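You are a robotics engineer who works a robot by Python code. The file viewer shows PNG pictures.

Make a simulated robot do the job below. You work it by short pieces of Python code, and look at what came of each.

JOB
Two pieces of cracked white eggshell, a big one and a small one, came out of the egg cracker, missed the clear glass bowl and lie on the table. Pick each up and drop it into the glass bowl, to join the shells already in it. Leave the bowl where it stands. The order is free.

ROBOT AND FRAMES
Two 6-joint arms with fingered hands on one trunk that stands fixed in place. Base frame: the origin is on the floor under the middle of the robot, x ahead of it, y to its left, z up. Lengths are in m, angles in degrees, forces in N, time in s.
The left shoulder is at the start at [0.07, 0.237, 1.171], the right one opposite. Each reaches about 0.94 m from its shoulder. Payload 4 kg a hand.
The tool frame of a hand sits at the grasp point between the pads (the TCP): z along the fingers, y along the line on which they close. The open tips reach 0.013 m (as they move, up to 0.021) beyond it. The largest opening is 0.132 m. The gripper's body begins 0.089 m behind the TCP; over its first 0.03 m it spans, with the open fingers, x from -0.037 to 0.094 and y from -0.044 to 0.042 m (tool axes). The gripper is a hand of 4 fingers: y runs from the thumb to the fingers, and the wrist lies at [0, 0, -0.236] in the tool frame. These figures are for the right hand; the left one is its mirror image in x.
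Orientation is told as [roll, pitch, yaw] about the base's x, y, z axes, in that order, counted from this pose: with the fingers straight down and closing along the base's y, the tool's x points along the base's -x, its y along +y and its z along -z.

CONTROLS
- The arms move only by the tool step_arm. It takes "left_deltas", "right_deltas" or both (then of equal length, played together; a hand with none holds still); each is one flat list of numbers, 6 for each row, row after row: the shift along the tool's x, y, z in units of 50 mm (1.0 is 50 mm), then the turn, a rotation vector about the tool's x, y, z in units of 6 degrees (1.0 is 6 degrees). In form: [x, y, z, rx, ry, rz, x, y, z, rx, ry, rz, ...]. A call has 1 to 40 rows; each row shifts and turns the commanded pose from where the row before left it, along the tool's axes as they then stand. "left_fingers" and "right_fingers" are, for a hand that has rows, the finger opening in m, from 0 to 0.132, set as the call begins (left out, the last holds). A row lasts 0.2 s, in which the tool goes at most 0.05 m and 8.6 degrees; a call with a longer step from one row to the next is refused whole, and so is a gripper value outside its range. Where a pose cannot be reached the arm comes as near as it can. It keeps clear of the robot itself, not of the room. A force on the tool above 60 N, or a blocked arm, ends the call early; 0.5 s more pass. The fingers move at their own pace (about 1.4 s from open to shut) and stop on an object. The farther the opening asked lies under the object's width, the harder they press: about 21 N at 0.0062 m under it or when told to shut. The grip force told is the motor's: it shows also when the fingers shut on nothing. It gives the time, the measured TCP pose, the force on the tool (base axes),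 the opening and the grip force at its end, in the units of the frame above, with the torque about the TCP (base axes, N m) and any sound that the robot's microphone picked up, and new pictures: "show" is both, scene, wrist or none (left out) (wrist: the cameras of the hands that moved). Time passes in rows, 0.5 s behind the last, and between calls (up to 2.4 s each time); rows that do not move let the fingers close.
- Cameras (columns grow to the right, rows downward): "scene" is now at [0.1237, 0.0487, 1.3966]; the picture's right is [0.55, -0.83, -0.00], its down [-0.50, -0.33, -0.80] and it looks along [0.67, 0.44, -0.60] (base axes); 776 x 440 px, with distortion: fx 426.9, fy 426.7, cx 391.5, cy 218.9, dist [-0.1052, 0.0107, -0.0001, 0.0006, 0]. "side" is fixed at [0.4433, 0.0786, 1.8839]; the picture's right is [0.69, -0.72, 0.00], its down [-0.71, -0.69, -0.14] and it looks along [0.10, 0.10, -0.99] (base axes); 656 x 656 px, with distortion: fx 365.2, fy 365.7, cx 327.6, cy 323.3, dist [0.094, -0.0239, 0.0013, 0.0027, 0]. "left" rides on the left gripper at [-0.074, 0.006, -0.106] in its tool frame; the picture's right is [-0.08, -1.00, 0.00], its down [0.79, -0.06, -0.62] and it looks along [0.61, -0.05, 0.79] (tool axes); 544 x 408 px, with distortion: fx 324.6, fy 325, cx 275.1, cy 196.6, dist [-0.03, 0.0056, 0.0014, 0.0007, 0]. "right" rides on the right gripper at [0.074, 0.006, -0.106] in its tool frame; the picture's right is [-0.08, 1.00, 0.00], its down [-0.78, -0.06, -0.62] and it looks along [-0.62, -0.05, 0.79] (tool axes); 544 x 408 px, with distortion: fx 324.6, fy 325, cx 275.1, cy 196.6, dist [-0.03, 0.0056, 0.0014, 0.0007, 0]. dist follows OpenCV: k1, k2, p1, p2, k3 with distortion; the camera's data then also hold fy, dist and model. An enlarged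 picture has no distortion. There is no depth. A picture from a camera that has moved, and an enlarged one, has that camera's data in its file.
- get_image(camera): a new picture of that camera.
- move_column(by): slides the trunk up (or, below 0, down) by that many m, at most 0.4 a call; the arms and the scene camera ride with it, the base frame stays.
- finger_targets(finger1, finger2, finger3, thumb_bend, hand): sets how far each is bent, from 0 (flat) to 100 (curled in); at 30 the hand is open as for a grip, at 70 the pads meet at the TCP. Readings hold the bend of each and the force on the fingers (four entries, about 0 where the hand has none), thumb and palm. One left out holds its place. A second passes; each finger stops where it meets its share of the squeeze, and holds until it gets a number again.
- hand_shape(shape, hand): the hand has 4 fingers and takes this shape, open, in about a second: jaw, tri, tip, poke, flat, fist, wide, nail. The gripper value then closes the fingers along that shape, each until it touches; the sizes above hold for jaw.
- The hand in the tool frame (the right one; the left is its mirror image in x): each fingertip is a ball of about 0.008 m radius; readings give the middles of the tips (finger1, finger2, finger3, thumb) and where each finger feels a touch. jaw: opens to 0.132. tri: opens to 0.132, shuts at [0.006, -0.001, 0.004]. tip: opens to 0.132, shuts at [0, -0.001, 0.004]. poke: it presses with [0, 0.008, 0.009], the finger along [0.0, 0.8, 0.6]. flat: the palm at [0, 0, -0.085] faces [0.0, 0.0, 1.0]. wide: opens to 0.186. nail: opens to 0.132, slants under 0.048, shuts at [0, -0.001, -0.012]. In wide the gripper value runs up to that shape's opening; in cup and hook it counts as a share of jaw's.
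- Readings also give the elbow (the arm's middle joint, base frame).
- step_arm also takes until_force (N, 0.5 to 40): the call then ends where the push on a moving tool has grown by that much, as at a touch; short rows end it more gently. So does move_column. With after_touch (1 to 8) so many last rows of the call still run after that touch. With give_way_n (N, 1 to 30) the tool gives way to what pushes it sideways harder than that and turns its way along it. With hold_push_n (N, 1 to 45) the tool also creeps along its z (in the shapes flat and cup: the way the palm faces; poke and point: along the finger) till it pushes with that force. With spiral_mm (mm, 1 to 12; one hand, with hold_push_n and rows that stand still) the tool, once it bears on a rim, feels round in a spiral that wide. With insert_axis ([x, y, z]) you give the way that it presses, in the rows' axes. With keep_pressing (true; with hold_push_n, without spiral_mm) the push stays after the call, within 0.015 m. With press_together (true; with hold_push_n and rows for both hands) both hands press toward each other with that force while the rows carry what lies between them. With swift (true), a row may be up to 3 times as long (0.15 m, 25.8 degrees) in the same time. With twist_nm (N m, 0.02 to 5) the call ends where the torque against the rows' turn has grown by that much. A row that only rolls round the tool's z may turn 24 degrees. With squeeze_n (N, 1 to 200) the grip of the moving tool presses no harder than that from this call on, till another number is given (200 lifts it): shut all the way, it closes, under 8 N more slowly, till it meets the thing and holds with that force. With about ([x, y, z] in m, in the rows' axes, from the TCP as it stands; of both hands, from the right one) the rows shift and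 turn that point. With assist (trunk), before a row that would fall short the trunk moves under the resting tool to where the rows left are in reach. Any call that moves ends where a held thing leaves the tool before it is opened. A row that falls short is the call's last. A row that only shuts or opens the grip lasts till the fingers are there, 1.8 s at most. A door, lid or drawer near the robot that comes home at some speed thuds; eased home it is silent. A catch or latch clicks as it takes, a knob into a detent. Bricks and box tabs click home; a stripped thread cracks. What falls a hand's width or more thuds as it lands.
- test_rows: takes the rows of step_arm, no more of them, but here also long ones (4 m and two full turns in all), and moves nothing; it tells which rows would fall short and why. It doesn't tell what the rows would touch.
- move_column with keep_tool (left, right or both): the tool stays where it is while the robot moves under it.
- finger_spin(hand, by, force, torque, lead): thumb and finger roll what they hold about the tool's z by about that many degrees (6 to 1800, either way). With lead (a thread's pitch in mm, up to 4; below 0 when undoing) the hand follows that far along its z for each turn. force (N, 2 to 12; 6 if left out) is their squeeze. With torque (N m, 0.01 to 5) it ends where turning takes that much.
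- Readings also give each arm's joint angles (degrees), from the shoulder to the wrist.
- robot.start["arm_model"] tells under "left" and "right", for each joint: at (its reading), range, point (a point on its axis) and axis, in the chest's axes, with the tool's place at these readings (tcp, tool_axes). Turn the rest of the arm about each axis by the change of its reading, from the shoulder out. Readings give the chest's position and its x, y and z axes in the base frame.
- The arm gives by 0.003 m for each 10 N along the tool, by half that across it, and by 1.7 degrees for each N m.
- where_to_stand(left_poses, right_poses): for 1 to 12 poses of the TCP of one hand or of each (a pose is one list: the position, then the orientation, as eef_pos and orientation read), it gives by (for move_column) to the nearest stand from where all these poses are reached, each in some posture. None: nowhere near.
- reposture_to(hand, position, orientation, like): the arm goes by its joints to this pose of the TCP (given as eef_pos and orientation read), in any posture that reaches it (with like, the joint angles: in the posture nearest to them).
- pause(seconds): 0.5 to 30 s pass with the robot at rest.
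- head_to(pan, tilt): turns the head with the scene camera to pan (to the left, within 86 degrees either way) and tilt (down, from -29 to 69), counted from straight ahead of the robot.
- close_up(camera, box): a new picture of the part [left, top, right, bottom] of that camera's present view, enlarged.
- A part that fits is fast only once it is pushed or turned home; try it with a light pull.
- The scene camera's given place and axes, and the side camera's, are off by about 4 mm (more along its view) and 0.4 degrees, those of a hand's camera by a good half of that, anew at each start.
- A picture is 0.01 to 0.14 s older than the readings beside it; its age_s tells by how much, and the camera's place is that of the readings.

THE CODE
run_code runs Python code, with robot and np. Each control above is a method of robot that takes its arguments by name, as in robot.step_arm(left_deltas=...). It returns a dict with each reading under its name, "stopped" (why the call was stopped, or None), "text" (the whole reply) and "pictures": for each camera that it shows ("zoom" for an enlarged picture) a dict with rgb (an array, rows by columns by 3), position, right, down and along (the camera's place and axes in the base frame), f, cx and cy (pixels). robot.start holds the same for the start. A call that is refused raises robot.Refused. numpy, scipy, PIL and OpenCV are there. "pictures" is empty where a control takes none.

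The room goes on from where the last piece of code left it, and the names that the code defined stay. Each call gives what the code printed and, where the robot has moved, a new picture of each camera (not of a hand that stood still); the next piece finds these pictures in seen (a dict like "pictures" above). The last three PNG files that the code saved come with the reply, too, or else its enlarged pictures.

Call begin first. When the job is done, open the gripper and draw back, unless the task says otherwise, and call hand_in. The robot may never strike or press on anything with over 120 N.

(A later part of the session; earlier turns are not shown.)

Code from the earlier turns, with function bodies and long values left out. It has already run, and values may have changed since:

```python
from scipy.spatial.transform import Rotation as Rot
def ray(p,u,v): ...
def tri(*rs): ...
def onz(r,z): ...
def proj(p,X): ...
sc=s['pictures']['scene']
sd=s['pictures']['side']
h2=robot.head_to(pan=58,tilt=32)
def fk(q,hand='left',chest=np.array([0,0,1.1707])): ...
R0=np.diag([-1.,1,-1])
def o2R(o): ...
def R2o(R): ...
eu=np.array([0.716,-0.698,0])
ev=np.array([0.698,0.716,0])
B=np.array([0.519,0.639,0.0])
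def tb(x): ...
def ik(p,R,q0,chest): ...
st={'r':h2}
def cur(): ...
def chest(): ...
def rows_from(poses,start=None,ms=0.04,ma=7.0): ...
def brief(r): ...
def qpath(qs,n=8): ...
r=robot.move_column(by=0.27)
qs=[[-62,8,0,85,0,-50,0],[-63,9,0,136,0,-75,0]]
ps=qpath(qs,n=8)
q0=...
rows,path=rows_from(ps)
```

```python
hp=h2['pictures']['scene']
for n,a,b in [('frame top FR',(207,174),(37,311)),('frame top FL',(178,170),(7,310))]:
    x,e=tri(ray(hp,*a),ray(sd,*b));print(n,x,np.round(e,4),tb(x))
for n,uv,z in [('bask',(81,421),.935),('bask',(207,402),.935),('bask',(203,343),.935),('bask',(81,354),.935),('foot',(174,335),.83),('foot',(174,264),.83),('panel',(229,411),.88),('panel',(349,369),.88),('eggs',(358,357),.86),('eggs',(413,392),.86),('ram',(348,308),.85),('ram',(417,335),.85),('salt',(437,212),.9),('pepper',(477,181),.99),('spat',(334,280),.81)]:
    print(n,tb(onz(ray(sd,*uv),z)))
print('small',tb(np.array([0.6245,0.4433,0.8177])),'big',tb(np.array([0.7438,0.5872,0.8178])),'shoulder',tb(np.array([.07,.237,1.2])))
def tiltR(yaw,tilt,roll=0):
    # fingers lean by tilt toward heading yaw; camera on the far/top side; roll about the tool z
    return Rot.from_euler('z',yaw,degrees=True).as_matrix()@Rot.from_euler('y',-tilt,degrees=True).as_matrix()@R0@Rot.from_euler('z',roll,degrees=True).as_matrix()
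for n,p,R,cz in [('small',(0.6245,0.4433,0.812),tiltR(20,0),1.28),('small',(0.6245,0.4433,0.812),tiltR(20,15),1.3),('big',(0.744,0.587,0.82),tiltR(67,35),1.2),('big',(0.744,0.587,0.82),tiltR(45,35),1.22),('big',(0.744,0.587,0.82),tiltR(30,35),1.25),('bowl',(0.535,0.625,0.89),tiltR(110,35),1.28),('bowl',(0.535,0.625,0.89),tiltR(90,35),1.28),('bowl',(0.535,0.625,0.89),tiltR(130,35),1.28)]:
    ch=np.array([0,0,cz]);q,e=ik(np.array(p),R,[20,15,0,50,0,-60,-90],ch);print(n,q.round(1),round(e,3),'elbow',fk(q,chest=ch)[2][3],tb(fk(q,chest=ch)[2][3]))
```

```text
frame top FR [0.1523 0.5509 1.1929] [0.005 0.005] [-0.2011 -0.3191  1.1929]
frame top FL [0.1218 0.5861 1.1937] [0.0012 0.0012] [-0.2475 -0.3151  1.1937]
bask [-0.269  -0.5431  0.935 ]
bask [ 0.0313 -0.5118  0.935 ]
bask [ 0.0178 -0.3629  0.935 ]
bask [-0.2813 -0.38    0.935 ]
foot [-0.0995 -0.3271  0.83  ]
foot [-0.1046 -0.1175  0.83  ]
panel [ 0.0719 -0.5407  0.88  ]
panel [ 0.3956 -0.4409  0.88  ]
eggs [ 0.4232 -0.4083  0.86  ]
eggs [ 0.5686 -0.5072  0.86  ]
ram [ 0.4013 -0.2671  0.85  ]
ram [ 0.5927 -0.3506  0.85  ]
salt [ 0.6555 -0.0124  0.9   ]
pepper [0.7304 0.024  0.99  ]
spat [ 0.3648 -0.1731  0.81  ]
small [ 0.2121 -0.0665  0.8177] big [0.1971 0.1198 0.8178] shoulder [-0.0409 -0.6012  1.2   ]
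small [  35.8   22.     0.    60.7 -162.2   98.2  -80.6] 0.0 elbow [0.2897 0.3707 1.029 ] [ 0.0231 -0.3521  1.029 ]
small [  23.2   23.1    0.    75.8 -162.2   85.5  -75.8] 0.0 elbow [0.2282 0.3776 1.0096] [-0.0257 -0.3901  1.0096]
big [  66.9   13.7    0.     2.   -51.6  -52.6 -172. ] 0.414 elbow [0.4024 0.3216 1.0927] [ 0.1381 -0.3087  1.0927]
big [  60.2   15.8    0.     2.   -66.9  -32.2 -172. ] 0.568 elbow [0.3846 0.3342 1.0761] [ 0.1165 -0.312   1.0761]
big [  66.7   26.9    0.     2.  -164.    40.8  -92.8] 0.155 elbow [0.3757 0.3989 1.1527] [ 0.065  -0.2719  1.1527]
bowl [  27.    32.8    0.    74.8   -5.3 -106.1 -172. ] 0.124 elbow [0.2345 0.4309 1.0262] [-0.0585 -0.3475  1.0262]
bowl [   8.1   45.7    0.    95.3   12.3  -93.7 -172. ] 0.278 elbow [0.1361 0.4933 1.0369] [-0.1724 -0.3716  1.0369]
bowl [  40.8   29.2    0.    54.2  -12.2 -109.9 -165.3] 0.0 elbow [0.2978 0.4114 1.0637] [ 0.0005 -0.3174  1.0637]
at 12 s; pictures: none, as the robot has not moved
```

```python
OBS={'table':([-.36,-.555,.6],[1.05,.3,.798]),'basket':([-.285,-.545,.8],[.04,-.36,.938]),'panel':([.07,-.55,.8],[.40,-.43,.935]),
'frame':([-.26,-.325,.8],[-.195,.1,1.2]),'cyl':([-.27,-.26,1.1],[-.15,-.17,1.31]),'oil':([-.3,-.28,.8],[-.11,-.15,.98]),
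'spout':([-.2,-.23,1.10],[-.055,-.205,1.13]),'fork':([-.25,-.068,1.04],[-.025,.012,1.13])}
def tbs(X): X=np.atleast_2d(X);return np.stack([(X-B)@eu,(X-B)@ev,X[:,2]],1)
def bodypts(q,ch,w=0.05):
    P,T,pts=fk(q,chest=ch);out=[]
    for a in np.linspace(0,1,8): out.append(('upper',pts[1]+(pts[3]-pts[1])*a,.06))
    for a in np.linspace(0,1,10): out.append(('fore',pts[3]+(pts[5]-pts[3])*a,.05))
    for z in (-.2,-.16,-.12): out.append(('hand',P+T@[0,0,z],.048))
    out.append(('cam',P+T@[-.074,.006,-.112],.028))
    for x in (-.023,.023):
        out.append(('fing',P+T@[x,w/2+.008,.005],.009));out.append(('fing',P+T@[x,w/2+.025,-.035],.014))
    out.append(('thumb',P+T@[0,-w/2-.008,.005],.009));out.append(('thumb',P+T@[0,-w/2-.025,-.035],.014))
    return out
def clear(q,ch,w=0.05,skip=()):
    res=[]
    bp=bodypts(q,ch,w);X=tbs(np.array([b[1] for b in bp]));rad=np.array([b[2] for b in bp])
    for n,(a,b) in OBS.items():
        if n in skip: continue
        d=np.linalg.norm(np.maximum(np.maximum(np.array(a)-X,X-np.array(b)),0),axis=1)-rad
        i=d.argmin();res.append((round(float(d[i]),3),n,bp[i][0]))
    return sorted(res)[:2]
ch=chest()+[0,0,0.012]
qs=[[-62,8,0,85,0,-60,0],[-63,9,0,120,0,-108,0],[-63,9,0,141,0,-110,0],[-63,9,0,141,-55,-108,0],[-35,9,0,141,-55,-100,0],[-15,9,0,135,-10,-85,0],[0,12,0,118,0,-90,60]]
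for sg in (1,-1):
  q0=np.array(st['r']['left_joint angles'])
  print('sign',sg)
  for q1 in qs:
    q1=np.array(q1,float);q1[4]*=sg
    for a in (.33,.67,1):
        q=q0+(q1-q0)*a;P,T,pts=fk(q,chest=ch);print(q.round(0),P.round(3),clear(q,ch))
    q0=q1
```

```text
sign 1
[-49.   7.   0.  61.  -0. -35.   0.] [-0.228  0.335  0.637] [(0.101, 'basket', 'fore'), (0.101, 'table', 'hand')]
[-56.   8.   0.  73.  -0. -48.   0.] [-0.249  0.331  0.685] [(0.101, 'basket', 'fore'), (0.113, 'table', 'hand')]
[-62.   8.   0.  85.   0. -60.   0.] [-0.265  0.326  0.742] [(0.1, 'basket', 'fore'), (0.131, 'table', 'hand')]
[-62.   8.   0.  97.   0. -76.   0.] [-0.219  0.32   0.782] [(0.065, 'basket', 'fore'), (0.115, 'table', 'hand')]
[-63.   9.   0. 108.   0. -92.   0.] [-0.178  0.314  0.837] [(0.051, 'basket', 'fore'), (0.099, 'table', 'fing')]
[ -63.    9.    0.  120.    0. -108.    0.] [-0.145  0.307  0.901] [(0.06, 'basket', 'hand'), (0.113, 'table', 'fing')]
[ -63.    9.    0.  127.    0. -109.    0.] [-0.105  0.301  0.916] [(0.059, 'basket', 'hand'), (0.114, 'table', 'fing')]
[ -63.    9.    0.  134.    0. -109.    0.] [-0.066  0.294  0.935] [(0.042, 'basket', 'fing'), (0.124, 'table', 'fing')]
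[ -63.    9.    0.  141.    0. -110.    0.] [-0.03   0.287  0.959] [(0.03, 'basket', 'fing'), (0.139, 'table', 'fing')]
[ -63.    9.    0.  141.  -18. -109.    0.] [-0.016  0.354  0.973] [(0.015, 'basket', 'fing'), (0.139, 'table', 'fing')]
[ -63.    9.    0.  141.  -37. -109.    0.] [0.002 0.415 1.009] [(0.03, 'basket', 'fing'), (0.142, 'frame', 'fing')]
[ -63.    9.    0.  141.  -55. -108.    0.] [0.022 0.459 1.061] [(0.078, 'basket', 'cam'), (0.103, 'frame', 'fing')]
[ -54.    9.    0.  141.  -55. -105.    0.] [0.095 0.46  1.057] [(0.058, 'frame', 'fing'), (0.077, 'basket', 'cam')]
[ -44.    9.    0.  141.  -55. -103.    0.] [0.171 0.461 1.066] [(0.072, 'frame', 'thumb'), (0.076, 'cyl', 'fing')]
[ -35.    9.    0.  141.  -55. -100.    0.] [0.242 0.462 1.09 ] [(0.05, 'spout', 'fing'), (0.08, 'cyl', 'fing')]
[-28.   9.   0. 139. -40. -95.   0.] [0.313 0.427 1.059] [(0.065, 'spout', 'fing'), (0.103, 'oil', 'thumb')]
[-22.   9.   0. 137. -25. -90.   0.] [0.387 0.379 1.047] [(0.106, 'basket', 'thumb'), (0.139, 'panel', 'cam')]
[-15.   9.   0. 135. -10. -85.   0.] [0.454 0.323 1.059] [(0.113, 'basket', 'upper'), (0.153, 'panel', 'thumb')]
[-10.  10.   0. 129.  -7. -87.  20.] [0.479 0.323 1.044] [(0.103, 'basket', 'upper'), (0.149, 'panel', 'thumb')]
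[ -5.  11.   0. 124.  -3. -88.  40.] [0.504 0.325 1.033] [(0.099, 'basket', 'upper'), (0.154, 'panel', 'thumb')]
[  0.  12.   0. 118.   0. -90.  60.] [0.527 0.328 1.025] [(0.102, 'basket', 'upper'), (0.157, 'panel', 'upper')]
sign -1
[-49.   7.   0.  61.  -0. -35.   0.] [-0.228  0.335  0.637] [(0.101, 'basket', 'fore'), (0.101, 'table', 'hand')]
[-56.   8.   0.  73.  -0. -48.   0.] [-0.249  0.331  0.685] [(0.101, 'basket', 'fore'), (0.113, 'table', 'hand')]
[-62.   8.   0.  85.   0. -60.   0.] [-0.265  0.326  0.742] [(0.1, 'basket', 'fore'), (0.131, 'table', 'hand')]
[-62.   8.   0.  97.   0. -76.   0.] [-0.219  0.32   0.782] [(0.065, 'basket', 'fore'), (0.115, 'table', 'hand')]
[-63.   9.   0. 108.   0. -92.   0.] [-0.178  0.314  0.837] [(0.051, 'basket', 'fore'), (0.099, 'table', 'fing')]
[ -63.    9.    0.  120.    0. -108.    0.] [-0.145  0.307  0.901] [(0.06, 'basket', 'hand'), (0.113, 'table', 'fing')]
[ -63.    9.    0.  127.    0. -109.    0.] [-0.105  0.301  0.916] [(0.059, 'basket', 'hand'), (0.114, 'table', 'fing')]
[ -63.    9.    0.  134.    0. -109.    0.] [-0.066  0.294  0.935] [(0.042, 'basket', 'fing'), (0.124, 'table', 'fing')]
[ -63.    9.    0.  141.    0. -110.    0.] [-0.03   0.287  0.959] [(0.03, 'basket', 'fing'), (0.139, 'table', 'fing')]
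[ -63.    9.    0.  141.   18. -109.    0.] [-0.035  0.217  0.964] [(0.076, 'basket', 'fing'), (0.151, 'panel', 'fing')]
[ -63.    9.    0.  141.   37. -109.    0.] [-0.035  0.149  0.99 ] [(0.127, 'basket', 'fing'), (0.154, 'panel', 'fing')]
[ -63.    9.    0.  141.   55. -108.    0.] [-0.03   0.095  1.035] [(0.155, 'basket', 'hand'), (0.176, 'panel', 'hand')]
[ -54.    9.    0.  141.   55. -105.    0.] [0.048 0.091 1.022] [(0.124, 'panel', 'fing'), (0.13, 'basket', 'fing')]
[ -44.    9.    0.  141.   55. -103.    0.] [0.13  0.088 1.024] [(0.095, 'panel', 'fing'), (0.125, 'basket', 'hand')]
[ -35.    9.    0.  141.   55. -100.    0.] [0.208 0.085 1.041] [(0.089, 'panel', 'fing'), (0.141, 'basket', 'thumb')]
[-28.   9.   0. 139.  40. -95.   0.] [0.291 0.127 1.017] [(0.06, 'panel', 'thumb'), (0.121, 'basket', 'thumb')]
[-22.   9.   0. 137.  25. -90.   0.] [0.376 0.183 1.019] [(0.056, 'panel', 'thumb'), (0.132, 'basket', 'upper')]
[-15.   9.   0. 135.  10. -85.   0.] [0.451 0.242 1.046] [(0.113, 'basket', 'upper'), (0.113, 'panel', 'thumb')]
[-10.  10.   0. 129.   7. -87.  20.] [0.477 0.269 1.035] [(0.103, 'basket', 'upper'), (0.12, 'panel', 'thumb')]
[ -5.  11.   0. 124.   3. -88.  40.] [0.503 0.298 1.028] [(0.099, 'basket', 'upper'), (0.139, 'panel', 'thumb')]
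[  0.  12.   0. 118.   0. -90.  60.] [0.527 0.328 1.025] [(0.102, 'basket', 'upper'), (0.157, 'panel', 'upper')]
at 12 s; pictures: none, as the robot has not moved
```

```python
r=robot.move_column(by=0.012);brief(r)
ch=chest()
qs=[[-62,8,0,85,0,-60,0],[-63,8,0,110,0,-108,0],[-63,8,0,117,-48,-110,0],[-63,8,0,141,-47,-110,0],[-40,8,0,141,-44,-100,0],[-15,9,0,135,-10,-85,0],[0,12,0,120,0,-88,60]]
q0=np.array(st['r']['left_joint angles'])
for q1 in qs:
    q1=np.array(q1,float)
    for a in (.25,.5,.75,1):
        q=q0+(q1-q0)*a;P,T,pts=fk(q,chest=ch);print(q.round(0),P.round(3),clear(q,ch,w=0.02))
    q0=q1
rows,path=rows_from(qpath(qs[:3],n=10));print(len(rows)//6)
print(robot.test_rows(left_deltas=rows)['text'])
```

```text
stopped None t 12.9 pos [-0.2032, 0.3374, 0.601] ori [-16.2, 5.3, -94.5] F [0.0, -0.9, 0.3] w 0.0495 g 0.0
  q [-42.0, 7.0, 0.0, 47.9, -0.2, -21.8, 0.4] elbow [-0.1441, 0.2795, 1.1697] chest [0.0001, 0.0005, 1.4525] ff [0.0, 0.0, 0.0, 0.1, 0.0, 0.0]
[-47.   7.   0.  57.  -0. -31.   0.] [-0.222  0.336  0.628] [(0.098, 'table', 'fore'), (0.1, 'basket', 'fore')]
[-52.   8.   0.  66.  -0. -41.   0.] [-0.238  0.334  0.661] [(0.1, 'basket', 'fore'), (0.106, 'table', 'hand')]
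[-57.   8.   0.  76.  -0. -50.   0.] [-0.252  0.33   0.7  ] [(0.1, 'basket', 'fore'), (0.117, 'table', 'hand')]
[-62.   8.   0.  85.   0. -60.   0.] [-0.264  0.325  0.744] [(0.099, 'basket', 'fore'), (0.132, 'table', 'hand')]
[-62.   8.   0.  91.   0. -72.   0.] [-0.25   0.321  0.774] [(0.081, 'basket', 'fore'), (0.127, 'table', 'hand')]
[-62.   8.   0.  98.   0. -84.   0.] [-0.236  0.317  0.809] [(0.065, 'basket', 'fore'), (0.128, 'table', 'hand')]
[-63.   8.   0. 104.   0. -96.   0.] [-0.223  0.313  0.849] [(0.056, 'basket', 'fore'), (0.136, 'table', 'hand')]
[ -63.    8.    0.  110.    0. -108.    0.] [-0.209  0.308  0.894] [(0.057, 'basket', 'fore'), (0.151, 'table', 'fing')]
[ -63.    8.    0.  112.  -12. -108.    0.] [-0.19   0.352  0.903] [(0.058, 'basket', 'fore'), (0.125, 'table', 'fing')]
[ -63.    8.    0.  114.  -24. -109.    0.] [-0.165  0.392  0.92 ] [(0.049, 'basket', 'hand'), (0.116, 'table', 'fing')]
[ -63.    8.    0.  115.  -36. -110.    0.] [-0.137  0.428  0.944] [(0.013, 'basket', 'fing'), (0.118, 'table', 'fing')]
[ -63.    8.    0.  117.  -48. -110.    0.] [-0.106  0.456  0.976] [(0.011, 'basket', 'fing'), (0.133, 'table', 'fing')]
[ -63.    8.    0.  123.  -48. -110.    0.] [-0.076  0.451  0.987] [(0.009, 'basket', 'fing'), (0.148, 'table', 'fing')]
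[ -63.    8.    0.  129.  -48. -110.    0.] [-0.047  0.446  1.002] [(0.026, 'basket', 'fing'), (0.16, 'panel', 'fore')]
[ -63.    8.    0.  135.  -47. -110.    0.] [-0.02   0.441  1.02 ] [(0.045, 'basket', 'fing'), (0.148, 'frame', 'fing')]
[ -63.    8.    0.  141.  -47. -110.    0.] [0.004 0.436 1.041] [(0.066, 'basket', 'fing'), (0.136, 'frame', 'fing')]
[ -57.    8.    0.  141.  -46. -108.    0.] [0.055 0.435 1.031] [(0.058, 'basket', 'fing'), (0.107, 'frame', 'fing')]
[ -52.    8.    0.  141.  -46. -105.    0.] [0.108 0.435 1.027] [(0.056, 'basket', 'fing'), (0.082, 'frame', 'fing')]
[ -46.    8.    0.  141.  -45. -102.    0.] [0.16  0.434 1.03 ] [(0.061, 'basket', 'fing'), (0.084, 'frame', 'fing')]
[ -40.    8.    0.  141.  -44. -100.    0.] [0.213 0.432 1.04 ] [(0.073, 'basket', 'fing'), (0.091, 'oil', 'fing')]
[-34.   8.   0. 140. -36. -96.   0.] [0.274 0.41  1.028] [(0.071, 'basket', 'fing'), (0.096, 'spout', 'fing')]
[-28.   8.   0. 138. -27. -92.   0.] [0.336 0.384 1.027] [(0.081, 'basket', 'thumb'), (0.115, 'panel', 'cam')]
[-21.   9.   0. 136. -18. -89.   0.] [0.397 0.354 1.038] [(0.111, 'basket', 'thumb'), (0.139, 'panel', 'cam')]
[-15.   9.   0. 135. -10. -85.   0.] [0.455 0.323 1.061] [(0.115, 'basket', 'upper'), (0.167, 'panel', 'thumb')]
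[-11.  10.   0. 131.  -8. -86.  15.] [0.476 0.322 1.055] [(0.107, 'basket', 'upper'), (0.168, 'panel', 'thumb')]
[ -8.  10.   0. 128.  -5. -86.  30.] [0.497 0.322 1.05 ] [(0.103, 'basket', 'upper'), (0.173, 'panel', 'thumb')]
[ -4.  11.   0. 124.  -2. -87.  45.] [0.518 0.322 1.048] [(0.102, 'basket', 'upper'), (0.166, 'panel', 'upper')]
[  0.  12.   0. 120.   0. -88.  60.] [0.538 0.324 1.047] [(0.104, 'basket', 'upper'), (0.159, 'panel', 'upper')]
30
every row is in reach
left fingertips at the last pose, as now bent (base frame): [[-0.098, 0.455, 0.935], [-0.087, 0.468, 0.949], [-0.075, 0.481, 0.964], [-0.13, 0.452, 0.998]]
at 13 s; pictures: scene, right, left, side
```

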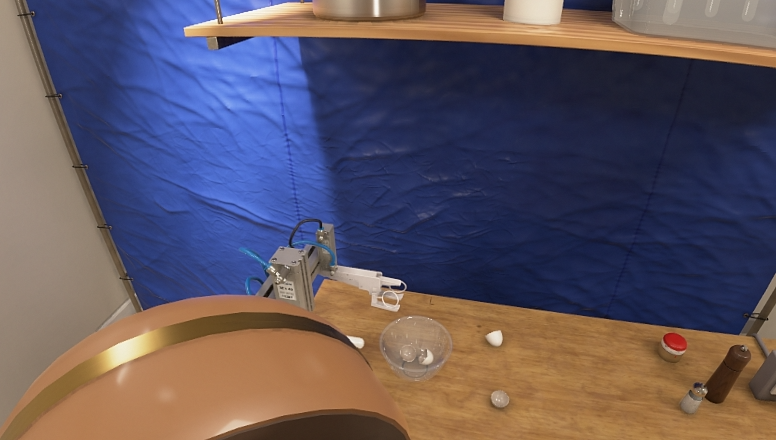

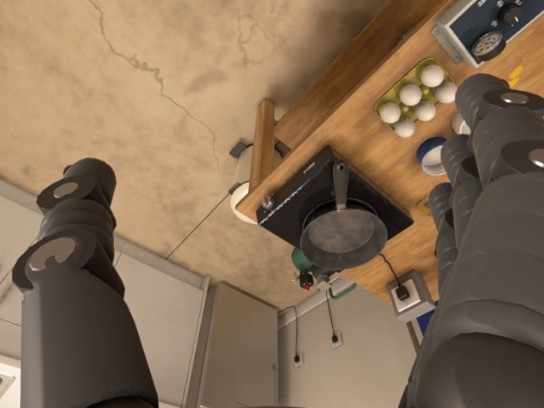

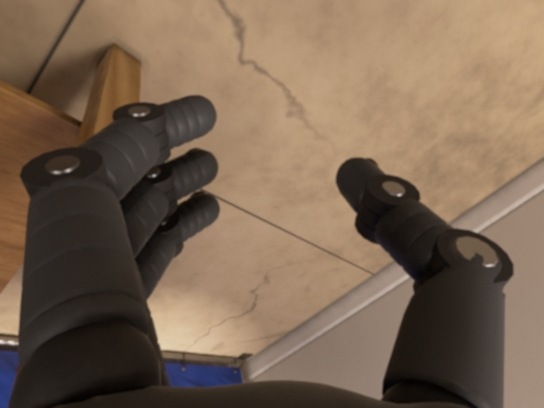

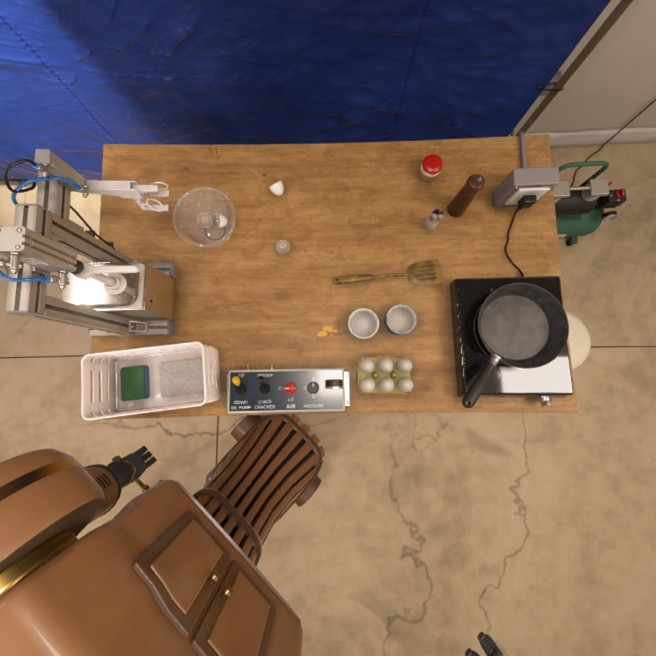

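```python
qs=[[-62,8,0,80,0,-60,0],[-63,7,0,98,0,-108,0],[-63,7,0,102,-78,-110,0],[-63,7,0,122,-72,-110,0],[-63,7,0,141,-52,-110,0],[-40,8,0,141,-44,-100,0],[-15,9,0,135,-10,-85,0],[0,12,0,120,0,-88,60]]
q0=np.array(st['r']['left_joint angles'])
for q1 in qs[:6]:
    q1=np.array(q1,float)
    for a in (.25,.5,.75,1):
        q=q0+(q1-q0)*a;P,T,pts=fk(q,chest=ch);print(q.round(0),P.round(3),clear(q,ch,w=0.02))
    q0=q1
rows,path=rows_from(qpath(qs[:3],n=12));print(len(rows)//6)
print(robot.test_rows(left_deltas=rows)['text'])
```

```text
[-47.   7.   0.  56.  -0. -31.   0.] [-0.234  0.337  0.629] [(0.102, 'table', 'fore'), (0.104, 'basket', 'fore')]
[-52.   8.   0.  64.  -0. -41.   0.] [-0.262  0.336  0.664] [(0.109, 'basket', 'fore'), (0.115, 'table', 'hand')]
[-57.   8.   0.  72.  -0. -50.   0.] [-0.287  0.334  0.704] [(0.113, 'basket', 'fore'), (0.13, 'table', 'hand')]
[-62.   8.   0.  80.   0. -60.   0.] [-0.308  0.331  0.75 ] [(0.116, 'basket', 'fore'), (0.149, 'table', 'hand')]
[-62.   8.   0.  84.   0. -72.   0.] [-0.307  0.325  0.78 ] [(0.104, 'basket', 'fore'), (0.146, 'table', 'hand')]
[-62.   8.   0.  89.   0. -84.   0.] [-0.303  0.32   0.815] [(0.092, 'basket', 'fore'), (0.145, 'table', 'fore')]
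[-63.   7.   0.  94.   0. -96.   0.] [-0.297  0.314  0.854] [(0.081, 'basket', 'fore'), (0.146, 'table', 'fore')]
[ -63.    7.    0.   98.    0. -108.    0.] [-0.287  0.307  0.897] [(0.072, 'basket', 'fore'), (0.15, 'table', 'fore')]
[ -63.    7.    0.   99.  -20. -108.    0.] [-0.263  0.379  0.91 ] [(0.07, 'basket', 'fore'), (0.15, 'table', 'fing')]
[ -63.    7.    0.  100.  -39. -109.    0.] [-0.221  0.439  0.937] [(0.067, 'basket', 'hand'), (0.126, 'table', 'fing')]
[ -63.    7.    0.  101.  -58. -110.    0.] [-0.166  0.481  0.976] [(0.039, 'basket', 'hand'), (0.13, 'table', 'fing')]
[ -63.    7.    0.  102.  -78. -110.    0.] [-0.105  0.499  1.024] [(0.032, 'basket', 'hand'), (0.144, 'table', 'cam')]
[ -63.    7.    0.  107.  -76. -110.    0.] [-0.088  0.496  1.03 ] [(0.036, 'basket', 'hand'), (0.145, 'table', 'cam')]
[ -63.    7.    0.  112.  -75. -110.    0.] [-0.071  0.492  1.037] [(0.04, 'basket', 'cam'), (0.149, 'table', 'cam')]
[ -63.    7.    0.  117.  -74. -110.    0.] [-0.054  0.488  1.045] [(0.036, 'basket', 'cam'), (0.147, 'frame', 'fing')]
[ -63.    7.    0.  122.  -72. -110.    0.] [-0.038  0.484  1.055] [(0.038, 'basket', 'cam'), (0.138, 'frame', 'fing')]
[ -63.    7.    0.  127.  -67. -110.    0.] [-0.029  0.476  1.053] [(0.044, 'basket', 'cam'), (0.136, 'frame', 'fing')]
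[ -63.    7.    0.  132.  -62. -110.    0.] [-0.019  0.467  1.052] [(0.053, 'basket', 'cam'), (0.134, 'frame', 'fing')]
[ -63.    7.    0.  136.  -57. -110.    0.] [-0.007  0.456  1.052] [(0.065, 'basket', 'cam'), (0.132, 'frame', 'fing')]
[ -63.    7.    0.  141.  -52. -110.    0.] [0.006 0.443 1.054] [(0.079, 'basket', 'fing'), (0.132, 'frame', 'fing')]
[ -57.    7.    0.  141.  -50. -108.    0.] [0.055 0.441 1.041] [(0.068, 'basket', 'fing'), (0.104, 'frame', 'fing')]
[ -52.    8.    0.  141.  -48. -105.    0.] [0.107 0.439 1.034] [(0.063, 'basket', 'fing'), (0.079, 'frame', 'fing')]
[ -46.    8.    0.  141.  -46. -102.    0.] [0.16  0.436 1.033] [(0.064, 'basket', 'fing'), (0.082, 'frame', 'fing')]
[ -40.    8.    0.  141.  -44. -100.    0.] [0.213 0.432 1.04 ] [(0.073, 'basket', 'fing'), (0.091, 'oil', 'fing')]
36
every row is in reach
left fingertips at the last pose, as now bent (base frame): [[-0.105, 0.512, 0.985], [-0.087, 0.514, 0.999], [-0.069, 0.516, 1.013], [-0.125, 0.492, 1.049]]
at 13 s; pictures: scene, side
```

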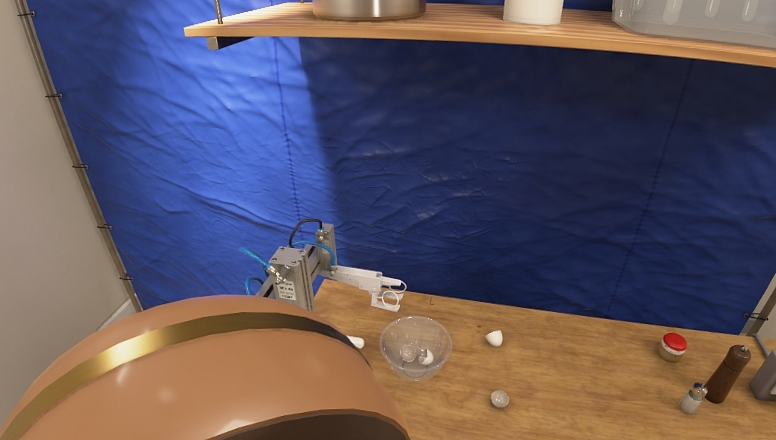

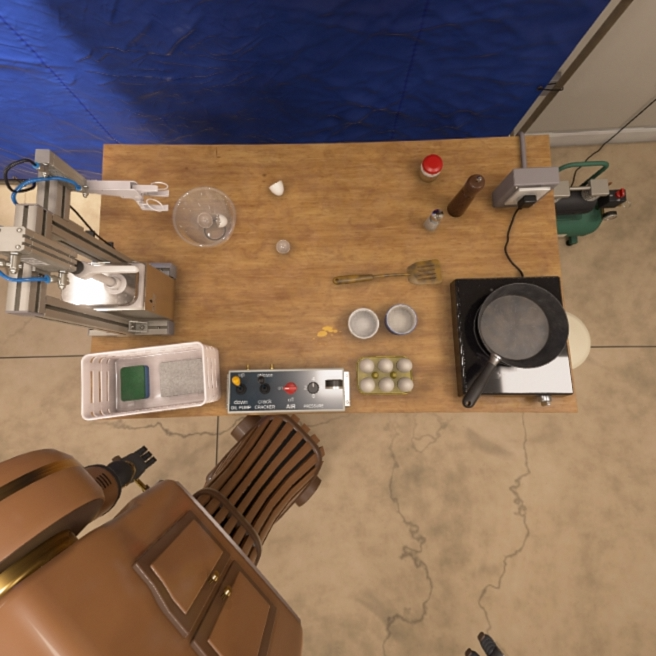

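```python
def evalpath(qs,q0,ch,w=0.02,verbose=False):
    out=[]
    for q1 in qs:
        q1=np.array(q1,float);m=[]
        for a in np.linspace(0,1,9)[1:]:
            q=q0+(q1-q0)*a;m.append(clear(q,ch,w)[0])
        out.append(min(m));q0=q1
    return out
qn=np.array(st['r']['left_joint angles'])
for q6 in (60,90,120):
  for ro in (7,15):
    qs=[[-62,8,0,80,0,-60,q6/2],[-63,ro,0,94,0,-108,q6],[-63,ro,0,96,-85,-110,q6],[-63,ro,0,120,-78,-110,q6],[-63,7,0,141,-55,-110,q6],[-40,8,0,141,-46,-100,q6],[-15,9,0,135,-10,-85,q6],[0,12,0,120,0,-88,90]]
    print(q6,ro,evalpath(qs,qn,ch))
```

```text
60 7 [(0.097, 'table', 'fore'), (0.082, 'basket', 'fore'), (0.004, 'basket', 'cam'), (-0.018, 'basket', 'cam'), (0.036, 'basket', 'cam'), (0.073, 'frame', 'fing'), (0.071, 'basket', 'thumb'), (0.102, 'basket', 'upper')]
60 15 [(0.097, 'table', 'fore'), (0.042, 'basket', 'fore'), (-0.017, 'basket', 'cam'), (-0.02, 'basket', 'cam'), (0.046, 'basket', 'cam'), (0.073, 'frame', 'fing'), (0.071, 'basket', 'thumb'), (0.102, 'basket', 'upper')]
90 7 [(0.097, 'table', 'fore'), (0.082, 'basket', 'fore'), (-0.021, 'basket', 'cam'), (-0.017, 'basket', 'cam'), (0.065, 'basket', 'cam'), (0.074, 'frame', 'fing'), (0.072, 'basket', 'thumb'), (0.102, 'basket', 'upper')]
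90 15 [(0.097, 'table', 'fore'), (0.042, 'basket', 'fore'), (-0.026, 'basket', 'cam'), (-0.004, 'basket', 'cam'), (0.074, 'basket', 'cam'), (0.074, 'frame', 'fing'), (0.072, 'basket', 'thumb'), (0.102, 'basket', 'upper')]
120 7 [(0.097, 'table', 'fore'), (0.082, 'basket', 'fore'), (-0.009, 'basket', 'cam'), (0.015, 'basket', 'cam'), (0.079, 'basket', 'hand'), (0.07, 'frame', 'fing'), (0.077, 'basket', 'thumb'), (0.102, 'basket', 'upper')]
120 15 [(0.097, 'table', 'fore'), (0.042, 'basket', 'fore'), (-0.012, 'basket', 'cam'), (0.019, 'basket', 'hand'), (0.082, 'basket', 'fore'), (0.07, 'frame', 'fing'), (0.077, 'basket', 'thumb'), (0.102, 'basket', 'upper')]
at 13 s; pictures: none, as the robot has not moved
```

```python
for q6 in (-30,-60,-90):
  for ro,el in ((3,92),(7,92),(3,88)):
    qs=[[-62,8,0,80,0,-60,q6/2],[-64,ro,0,el,0,-108,q6],[-64,ro,0,el,-90,-110,q6],[-64,ro,0,120,-82,-110,q6],[-63,7,0,141,-55,-110,q6],[-40,8,0,141,-46,-100,q6/2],[-15,9,0,135,-10,-85,30],[0,12,0,120,0,-88,90]]
    print(q6,ro,el,[(a,b[:4],c) for a,b,c in evalpath(qs,qn,ch)])
```

```text
-30 3 92 [(0.097, 'tabl', 'fore'), (0.115, 'bask', 'fore'), (0.049, 'bask', 'fing'), (0.045, 'bask', 'fing'), (0.078, 'bask', 'fing'), (0.067, 'bask', 'fing'), (0.072, 'bask', 'fing'), (0.102, 'bask', 'upper')]
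-30 7 92 [(0.097, 'tabl', 'fore'), (0.095, 'bask', 'fore'), (0.042, 'bask', 'hand'), (0.039, 'bask', 'hand'), (0.08, 'bask', 'cam'), (0.067, 'bask', 'fing'), (0.072, 'bask', 'fing'), (0.102, 'bask', 'upper')]
-30 3 88 [(0.097, 'tabl', 'fore'), (0.118, 'bask', 'fore'), (0.06, 'bask', 'fing'), (0.045, 'bask', 'fing'), (0.078, 'bask', 'fing'), (0.067, 'bask', 'fing'), (0.072, 'bask', 'fing'), (0.102, 'bask', 'upper')]
-60 3 92 [(0.097, 'tabl', 'fore'), (0.115, 'bask', 'fore'), (0.06, 'bask', 'hand'), (0.045, 'bask', 'fing'), (0.084, 'bask', 'hand'), (0.067, 'bask', 'fing'), (0.068, 'bask', 'fing'), (0.102, 'bask', 'upper')]
-60 7 92 [(0.097, 'tabl', 'fore'), (0.095, 'bask', 'fore'), (0.042, 'bask', 'hand'), (0.039, 'bask', 'hand'), (0.085, 'bask', 'hand'), (0.067, 'bask', 'fing'), (0.068, 'bask', 'fing'), (0.102, 'bask', 'upper')]
-60 3 88 [(0.097, 'tabl', 'fore'), (0.118, 'bask', 'fore'), (0.069, 'bask', 'hand'), (0.045, 'bask', 'fing'), (0.084, 'bask', 'hand'), (0.067, 'bask', 'fing'), (0.068, 'bask', 'fing'), (0.102, 'bask', 'upper')]
-90 3 92 [(0.097, 'tabl', 'fore'), (0.115, 'bask', 'fore'), (0.06, 'bask', 'hand'), (0.051, 'bask', 'hand'), (0.078, 'bask', 'fing'), (0.069, 'bask', 'fing'), (0.066, 'bask', 'fing'), (0.102, 'bask', 'upper')]
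-90 7 92 [(0.097, 'tabl', 'fore'), (0.095, 'bask', 'fore'), (0.042, 'bask', 'hand'), (0.039, 'bask', 'hand'), (0.083, 'bask', 'fing'), (0.069, 'bask', 'fing'), (0.066, 'bask', 'fing'), (0.102, 'bask', 'upper')]
-90 3 88 [(0.097, 'tabl', 'fore'), (0.118, 'bask', 'fore'), (0.069, 'bask', 'hand'), (0.051, 'bask', 'hand'), (0.078, 'bask', 'fing'), (0.069, 'bask', 'fing'), (0.066, 'bask', 'fing'), (0.102, 'bask', 'upper')]
at 13 s; pictures: none, as the robot has not moved
```

```python
def run_rows(rows,**kw):
    t=robot.test_rows(left_deltas=rows[:240])
    if 'every row is in reach' not in t['text']:
        print(t['text']);return None
    r=robot.step_arm(left_deltas=rows[:240],**kw);brief(r)
    if len(rows)>240 and r['stopped'] is None:
        return run_rows(rows[240:],**kw)
    return r
def goq(qs,n=10,**kw):
    rows,path=rows_from(qpath(qs,n=n),ms=0.03,ma=6);return run_rows(rows,**kw)
qs=[[-61,7,0,78,0,-60,-35],[-63.5,4,0,88,0,-107,-70],[-63.5,4,0,88,-90,-109,-70],[-63.5,5,0,120,-86,-109,-70],[-63,7,0,141,-58,-109,-70],[-40,8,0,141,-46,-100,-35],[-15,9,0,135,-10,-85,30],[0,12,0,120,0,-88,90]]
print(evalpath(qs,qn,ch))
r=goq(qs[:2],left_fingers=0.02)
if r and r['stopped'] is None: r=goq(qs[2:3])
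```

```text
[(0.097, 'table', 'fore'), (0.121, 'basket', 'fore'), (0.059, 'basket', 'hand'), (0.042, 'basket', 'hand'), (0.087, 'basket', 'hand'), (0.07, 'basket', 'fing'), (0.067, 'basket', 'fing'), (0.102, 'basket', 'upper')]
stopped None t 17.4 pos [-0.3562, 0.2819, 0.9097] ori [-70.5, -67.2, -112.0] F [0.4, 0.4, -0.6] w 0.0203 g 0.0
  q [-63.4, 4.1, 0.0, 87.8, 0.0, -106.9, -70.2] elbow [-0.2355, 0.2614, 1.2663] chest [0.0001, 0.0003, 1.4525] ff [0.0, 0.0, 0.0, 0.1, 0.1, 0.0]
stopped None t 21.8 pos [-0.1405, 0.4875, 1.0196] ori [-115.7, -40.8, -158.1] F [0.0, 0.3, -0.2] w 0.0203 g 0.1
  q [-63.6, 4.0, 0.0, 88.2, -90.1, -109.0, -69.8] elbow [-0.2376, 0.2636, 1.2666] chest [0.0002, 0.0007, 1.4525] ff [0.0, 0.1, 0.1, 0.0, 0.1, 0.1]
at 22 s; pictures: scene, left, side
```

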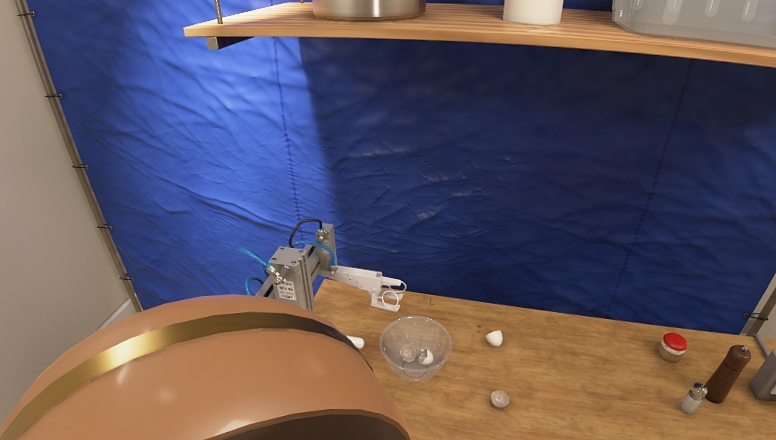

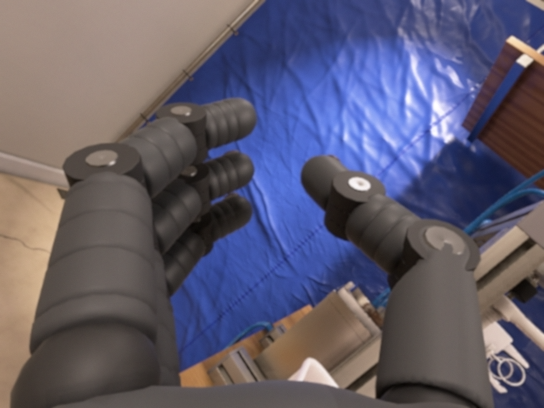

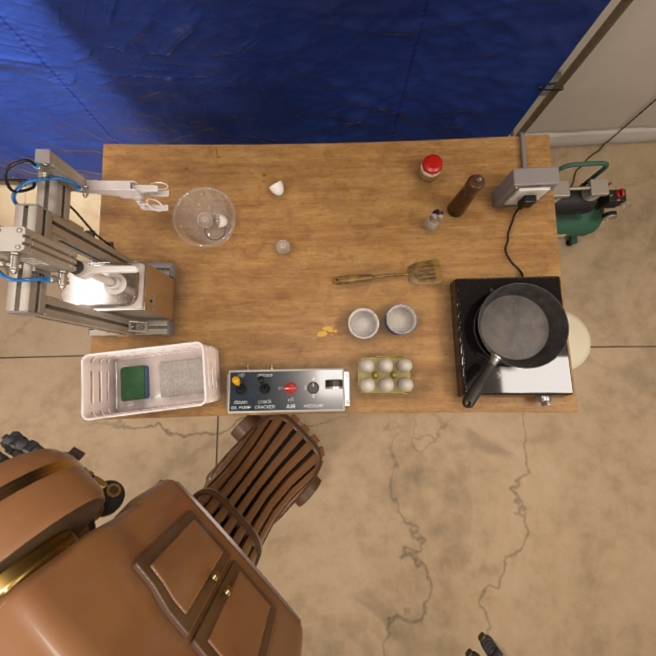

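```python
r=goq(qs[3:5],n=8)
if r and r['stopped'] is None: r=goq(qs[5:6],n=8)
```

```text
stopped None t 25.5 pos [0.0138, 0.4561, 1.0693] ori [-67.9, -2.3, -159.4] F [0.7, -0.1, 0.7] w 0.0203 g 0.1
  q [-62.7, 8.1, 0.0, 140.6, -56.8, -110.1, -69.3] elbow [-0.2294, 0.2862, 1.2641] chest [0.0002, 0.0007, 1.4525] ff [0.0, 0.0, 0.1, 0.0, 0.0, 0.1]
stopped None t 29.3 pos [0.2131, 0.4363, 1.0472] ori [-31.4, 42.6, -134.1] F [-0.5, 0.4, -0.1] w 0.0203 g 0.1
  q [-39.7, 8.0, 0.0, 141.1, -45.7, -100.2, -35.4] elbow [-0.1321, 0.2851, 1.1594] chest [-0.0, 0.0006, 1.4525] ff [0.0, 0.1, 0.1, 0.0, 0.1, 0.1]
at 29 s; pictures: scene, left, side
```

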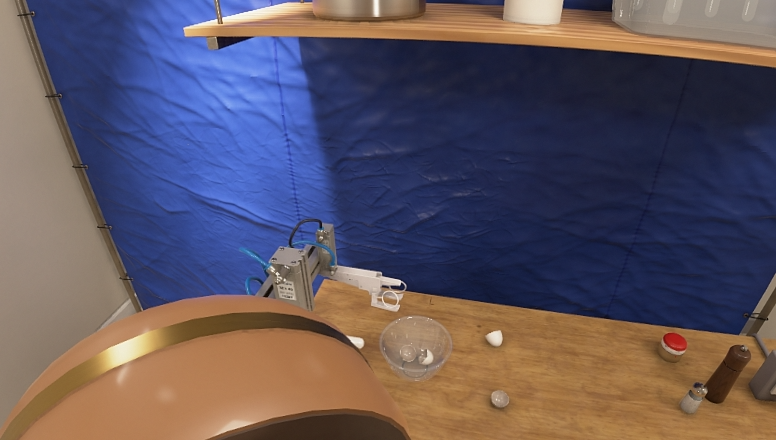

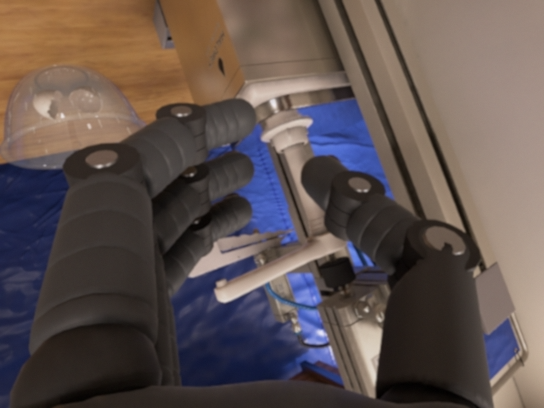

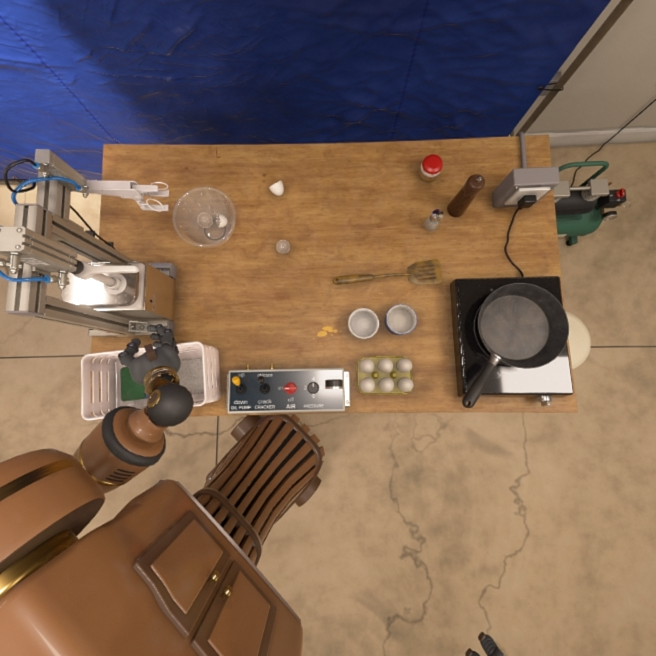

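```python
r=goq(qs[6:8],n=8)
for n,p,R,cz in [('small',(0.6245,0.4433,0.812),tiltR(20,0),1.28),('small',(0.6245,0.4433,0.812),tiltR(20,0),1.33),('small',(0.6245,0.4433,0.812),tiltR(20,10),1.33),('big',(0.744,0.587,0.82),tiltR(67,35),1.17),('big',(0.744,0.587,0.82),tiltR(67,45),1.17),('big',(0.744,0.587,0.82),tiltR(45,35),1.2),('big',(0.744,0.587,0.82),tiltR(27,25,-40),1.2),('big',(0.744,0.587,0.82),tiltR(27,35,-40),1.25),('bowl',(0.535,0.625,0.885),tiltR(136,20,110),1.28),('bowl',(0.535,0.625,0.885),tiltR(136,25,110),1.33),('bowl',(0.535,0.625,0.885),tiltR(110,25,80),1.33)]:
    ch=np.array([0,0,cz]);q,e=ik(np.array(p),R,[20,15,0,50,0,-60,100],ch);print(n,R2o(R).round(0),q.round(1),round(e,3),clear(q,ch,skip=('table',)))
```

```text
stopped None t 36.1 pos [0.5372, 0.323, 1.0473] ori [14.1, -31.3, -7.3] F [-0.8, 0.3, 0.6] w 0.0203 g 0.0
  q [-0.2, 12.3, 0.0, 120.1, 0.1, -87.8, 90.3] elbow [0.1005, 0.3092, 1.1032] chest [0.0006, 0.0006, 1.4525] ff [0.0, 0.0, 0.0, 0.0, 0.0, 0.1]
small [ 0.  0. 20.] [ 35.8  21.9   0.   60.7  17.8 -98.2  99.4] 0.0 [(0.031, 'basket', 'upper'), (0.071, 'panel', 'upper')]
small [ 0.  0. 20.] [ 36.   20.4   0.   52.4  16.4 -90.2  97.7] 0.0 [(0.079, 'basket', 'upper'), (0.094, 'spout', 'fore')]
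small [  0. -10.  20.] [ 26.9  21.5   0.   66.3  17.2 -84.8 101.5] 0.0 [(0.049, 'basket', 'upper'), (0.083, 'panel', 'upper')]
big [  0. -35.  67.] [ 55.1  20.6   0.   40.  -15.9 -74.9 143.3] 0.0 [(0.034, 'basket', 'upper'), (0.064, 'panel', 'upper')]
big [  0. -45.  67.] [ 48.8  18.7   0.   47.7 -24.9 -71.9 147.9] 0.0 [(-0.001, 'basket', 'upper'), (0.031, 'panel', 'upper')]
big [  0. -35.  45.] [ 45.   25.2   0.   51.    0.1 -68.  121.5] 0.0 [(0.01, 'basket', 'upper'), (0.063, 'panel', 'upper')]
big [-17. -19.  70.] [ 52.7  28.3   0.   39.2  14.4 -70.2 135.7] 0.0 [(0.058, 'basket', 'upper'), (0.067, 'spout', 'upper')]
big [-24. -26.  73.] [ 41.4  28.    0.   46.6  15.  -57.  139.8] 0.0 [(0.044, 'basket', 'upper'), (0.068, 'spout', 'upper')]
bowl [19.  7. 27.] [  38.3   35.8    0.    57.6    9.1 -109.1   92.6] 0.0 [(0.001, 'spout', 'fore'), (0.036, 'fork', 'fore')]
bowl [24.  8. 28.] [  40.1   31.4    0.    47.5    0.5 -102.2   92.5] 0.0 [(0.023, 'spout', 'fore'), (0.058, 'fork', 'fore')]
bowl [25. -4. 29.] [ 28.6  33.7   0.   65.    4.2 -99.2 102.7] 0.0 [(0.006, 'spout', 'fore'), (0.055, 'fork', 'hand')]
at 36 s; pictures: scene, left, side
```

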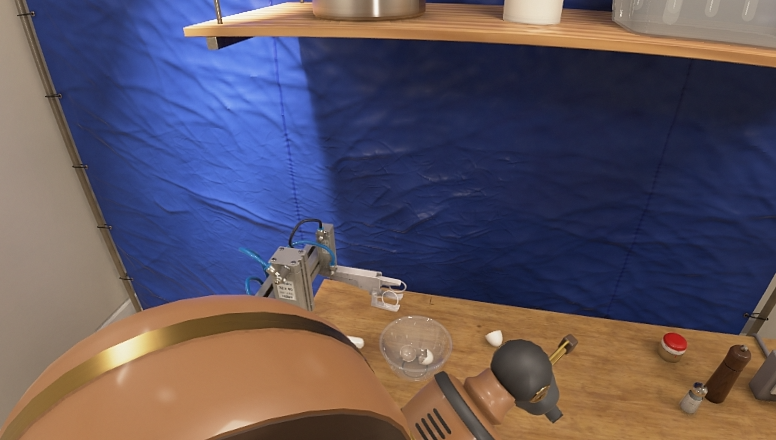

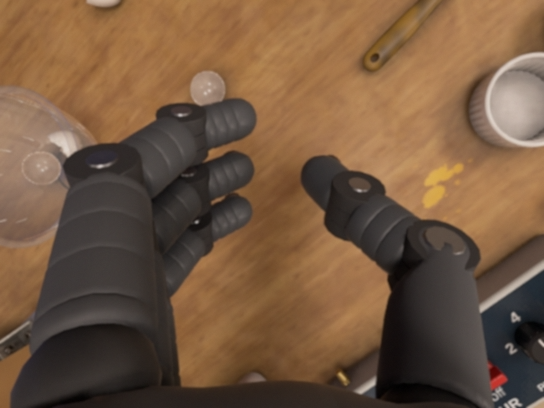

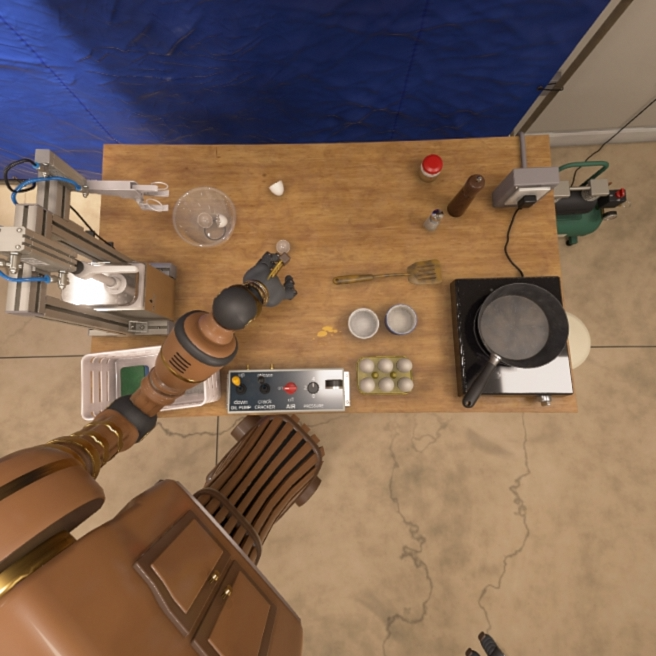

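```python
def bodypts(q,ch,w=0.05):
    P,T,pts=fk(q,chest=ch);out=[]
    for a in np.linspace(0.2,1,8): out.append(('upper',pts[1]+(pts[3]-pts[1])*a,.05))
    for a in np.linspace(0,1,14): out.append(('fore',pts[3]+(pts[5]-pts[3])*a,.06 if .35<a<.8 else .047))
    for z in (-.2,-.16,-.12): out.append(('hand',P+T@[0,0,z],.046))
    out.append(('cam',P+T@[-.074,.006,-.112],.028))
    for x in (-.023,.023):
        out.append(('fing',P+T@[x,w/2+.008,.005],.009));out.append(('fing',P+T@[x,w/2+.025,-.035],.014))
    out.append(('thumb',P+T@[0,-w/2-.008,.005],.009));out.append(('thumb',P+T@[0,-w/2-.025,-.035],.014))
    return out
def check(poses,ch=None,w=0.05,skip=('table',),every=2):
    ch=chest() if ch is None else ch
    rows,path=rows_from(poses);q=np.array(st['r']['left_joint angles']);worst=[];em=0
    for P,T in path[::-1][::every][::-1]:
        q,e=ik(P,T,q,ch);em=max(em,e);worst.append(clear(q,ch,w,skip)[0])
    print('min clear',min(worst),'ik err',round(em,4),'q end',q.round(0),'end',clear(q,ch,w,skip))
    return min(worst)[0],em
def go(poses,ms=0.03,ma=6,minclear=0.03,**kw):
    c,e=check(poses)
    if c<minclear or e>0.01: print('NOT MOVED');return None
    rows,path=rows_from(poses,ms=ms,ma=ma);return run_rows(rows,**kw)
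res=[]
for cz in (1.25,1.3,1.35,1.4):
  for hd in (100,120,140):
    for tl in (25,35,45):
        ch=np.array([0,0,cz]);R=tiltR(hd,tl,hd-70)
        p=B+0.012*eu+[0,0,0.89]
        q,e=ik(p,R,[30,25,0,50,0,-90,130],ch)
        if e<0.002: print(cz,hd,tl,q.round(0),clear(q,ch,skip=('table',)))
check([((0.62,0.44,1.02),tiltR(25,5))])
```

```text
1.25 100 25 [  26.   41.    0.   79.   12. -108.  145.] [(-0.004, 'spout', 'fore'), (0.015, 'oil', 'fore')]
1.25 100 35 [  25.   36.    0.   81.   -3. -107.  143.] [(0.016, 'basket', 'upper'), (0.022, 'oil', 'fore')]
1.25 100 45 [  24.   31.    0.   81.  -17. -106.  142.] [(-0.004, 'basket', 'upper'), (0.042, 'oil', 'fore')]
1.25 120 25 [  34.   37.    0.   69.    6. -112.  138.] [(0.013, 'spout', 'fore'), (0.031, 'oil', 'upper')]
1.25 120 35 [  35.   32.    0.   67.   -9. -113.  136.] [(0.039, 'basket', 'upper'), (0.046, 'spout', 'fore')]
1.25 120 45 [  36.   28.    0.   64.  -24. -111.  134.] [(0.028, 'basket', 'upper'), (0.072, 'oil', 'upper')]
1.25 140 25 [  42.   35.    0.   57.    3. -115.  133.] [(0.019, 'spout', 'fore'), (0.033, 'fork', 'fore')]
1.25 140 35 [  46.   31.    0.   50.  -12. -115.  131.] [(0.047, 'spout', 'fore'), (0.065, 'fork', 'fore')]
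1.25 140 45 [  50.   26.    0.   39.  -25. -113.  130.] [(0.071, 'spout', 'upper'), (0.075, 'fork', 'fing')]
1.3 100 25 [  24.   38.    0.   75.   10. -101.  145.] [(-0.018, 'spout', 'fore'), (0.026, 'fork', 'cam')]
1.3 100 35 [  23.   34.    0.   76.   -4. -101.  145.] [(0.014, 'spout', 'fore'), (0.039, 'fork', 'cam')]
1.3 100 45 [ 23.  29.   0.  76. -19. -99. 145.] [(0.035, 'basket', 'upper'), (0.047, 'spout', 'fore')]
1.3 120 25 [  32.   35.    0.   65.    5. -106.  140.] [(0.005, 'spout', 'fore'), (0.038, 'fork', 'fore')]
1.3 120 35 [  34.   30.    0.   62.  -10. -106.  138.] [(0.037, 'spout', 'fore'), (0.056, 'fork', 'cam')]
1.3 120 45 [  35.   26.    0.   58.  -24. -105.  138.] [(0.067, 'spout', 'fore'), (0.068, 'basket', 'upper')]
1.3 140 25 [  40.   34.    0.   51.    2. -108.  135.] [(0.013, 'spout', 'fore'), (0.036, 'fork', 'fore')]
1.3 140 35 [  46.   29.    0.   42.  -12. -107.  134.] [(0.046, 'spout', 'fore'), (0.069, 'fork', 'fore')]
1.3 140 45 [  53.   25.    0.   26.  -25. -103.  135.] [(0.075, 'fork', 'fing'), (0.078, 'spout', 'upper')]
1.35 100 25 [ 23.  36.   0.  69.   7. -95. 146.] [(-0.02, 'spout', 'fore'), (0.026, 'fork', 'cam')]
1.35 100 35 [ 23.  31.   0.  70.  -6. -94. 147.] [(0.01, 'spout', 'fore'), (0.039, 'fork', 'cam')]
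1.35 100 45 [ 22.  27.   0.  69. -20. -93. 148.] [(0.041, 'spout', 'fore'), (0.057, 'fork', 'cam')]
1.35 120 25 [ 31.  33.   0.  58.   3. -99. 141.] [(0.009, 'spout', 'fore'), (0.041, 'fork', 'fore')]
1.35 120 35 [ 33.  28.   0.  54. -11. -99. 141.] [(0.038, 'spout', 'fore'), (0.056, 'fork', 'cam')]
1.35 120 45 [ 36.  24.   0.  48. -24. -98. 142.] [(0.067, 'spout', 'fore'), (0.074, 'fork', 'cam')]
1.35 140 25 [  41.   32.    0.   43.    1. -100.  136.] [(0.023, 'spout', 'fore'), (0.041, 'fork', 'fore')]
1.35 140 35 [ 49.  27.   0.  29. -14. -97. 137.] [(0.062, 'spout', 'fore'), (0.072, 'fork', 'hand')]
1.4 100 25 [ 24.  33.   0.  62.   5. -87. 146.] [(-0.01, 'spout', 'fore'), (0.026, 'fork', 'cam')]
1.4 100 35 [ 23.  28.   0.  62.  -9. -87. 149.] [(0.017, 'spout', 'fore'), (0.039, 'fork', 'cam')]
1.4 100 45 [ 23.  24.   0.  60. -23. -85. 152.] [(0.044, 'spout', 'fore'), (0.057, 'fork', 'cam')]
1.4 120 25 [ 33.  30.   0.  49.   1. -91. 141.] [(0.019, 'spout', 'fore'), (0.042, 'fork', 'cam')]
1.4 120 35 [ 35.  26.   0.  44. -13. -90. 143.] [(0.05, 'spout', 'fore'), (0.056, 'fork', 'cam')]
1.4 120 45 [ 40.  22.   0.  34. -27. -88. 147.] [(0.074, 'fork', 'cam'), (0.081, 'spout', 'fore')]
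1.4 140 25 [ 45.  29.   0.  28.  -2. -89. 136.] [(0.048, 'fork', 'fore'), (0.053, 'spout', 'fore')]
min clear (0.095, 'spout', 'fore') ik err 0.0 q end [  31.   24.    0.   73.   19. -101.  108.] end [(0.095, 'spout', 'fore'), (0.131, 'cyl', 'upper')]
at 36 s; pictures: none, as the robot has not moved
```

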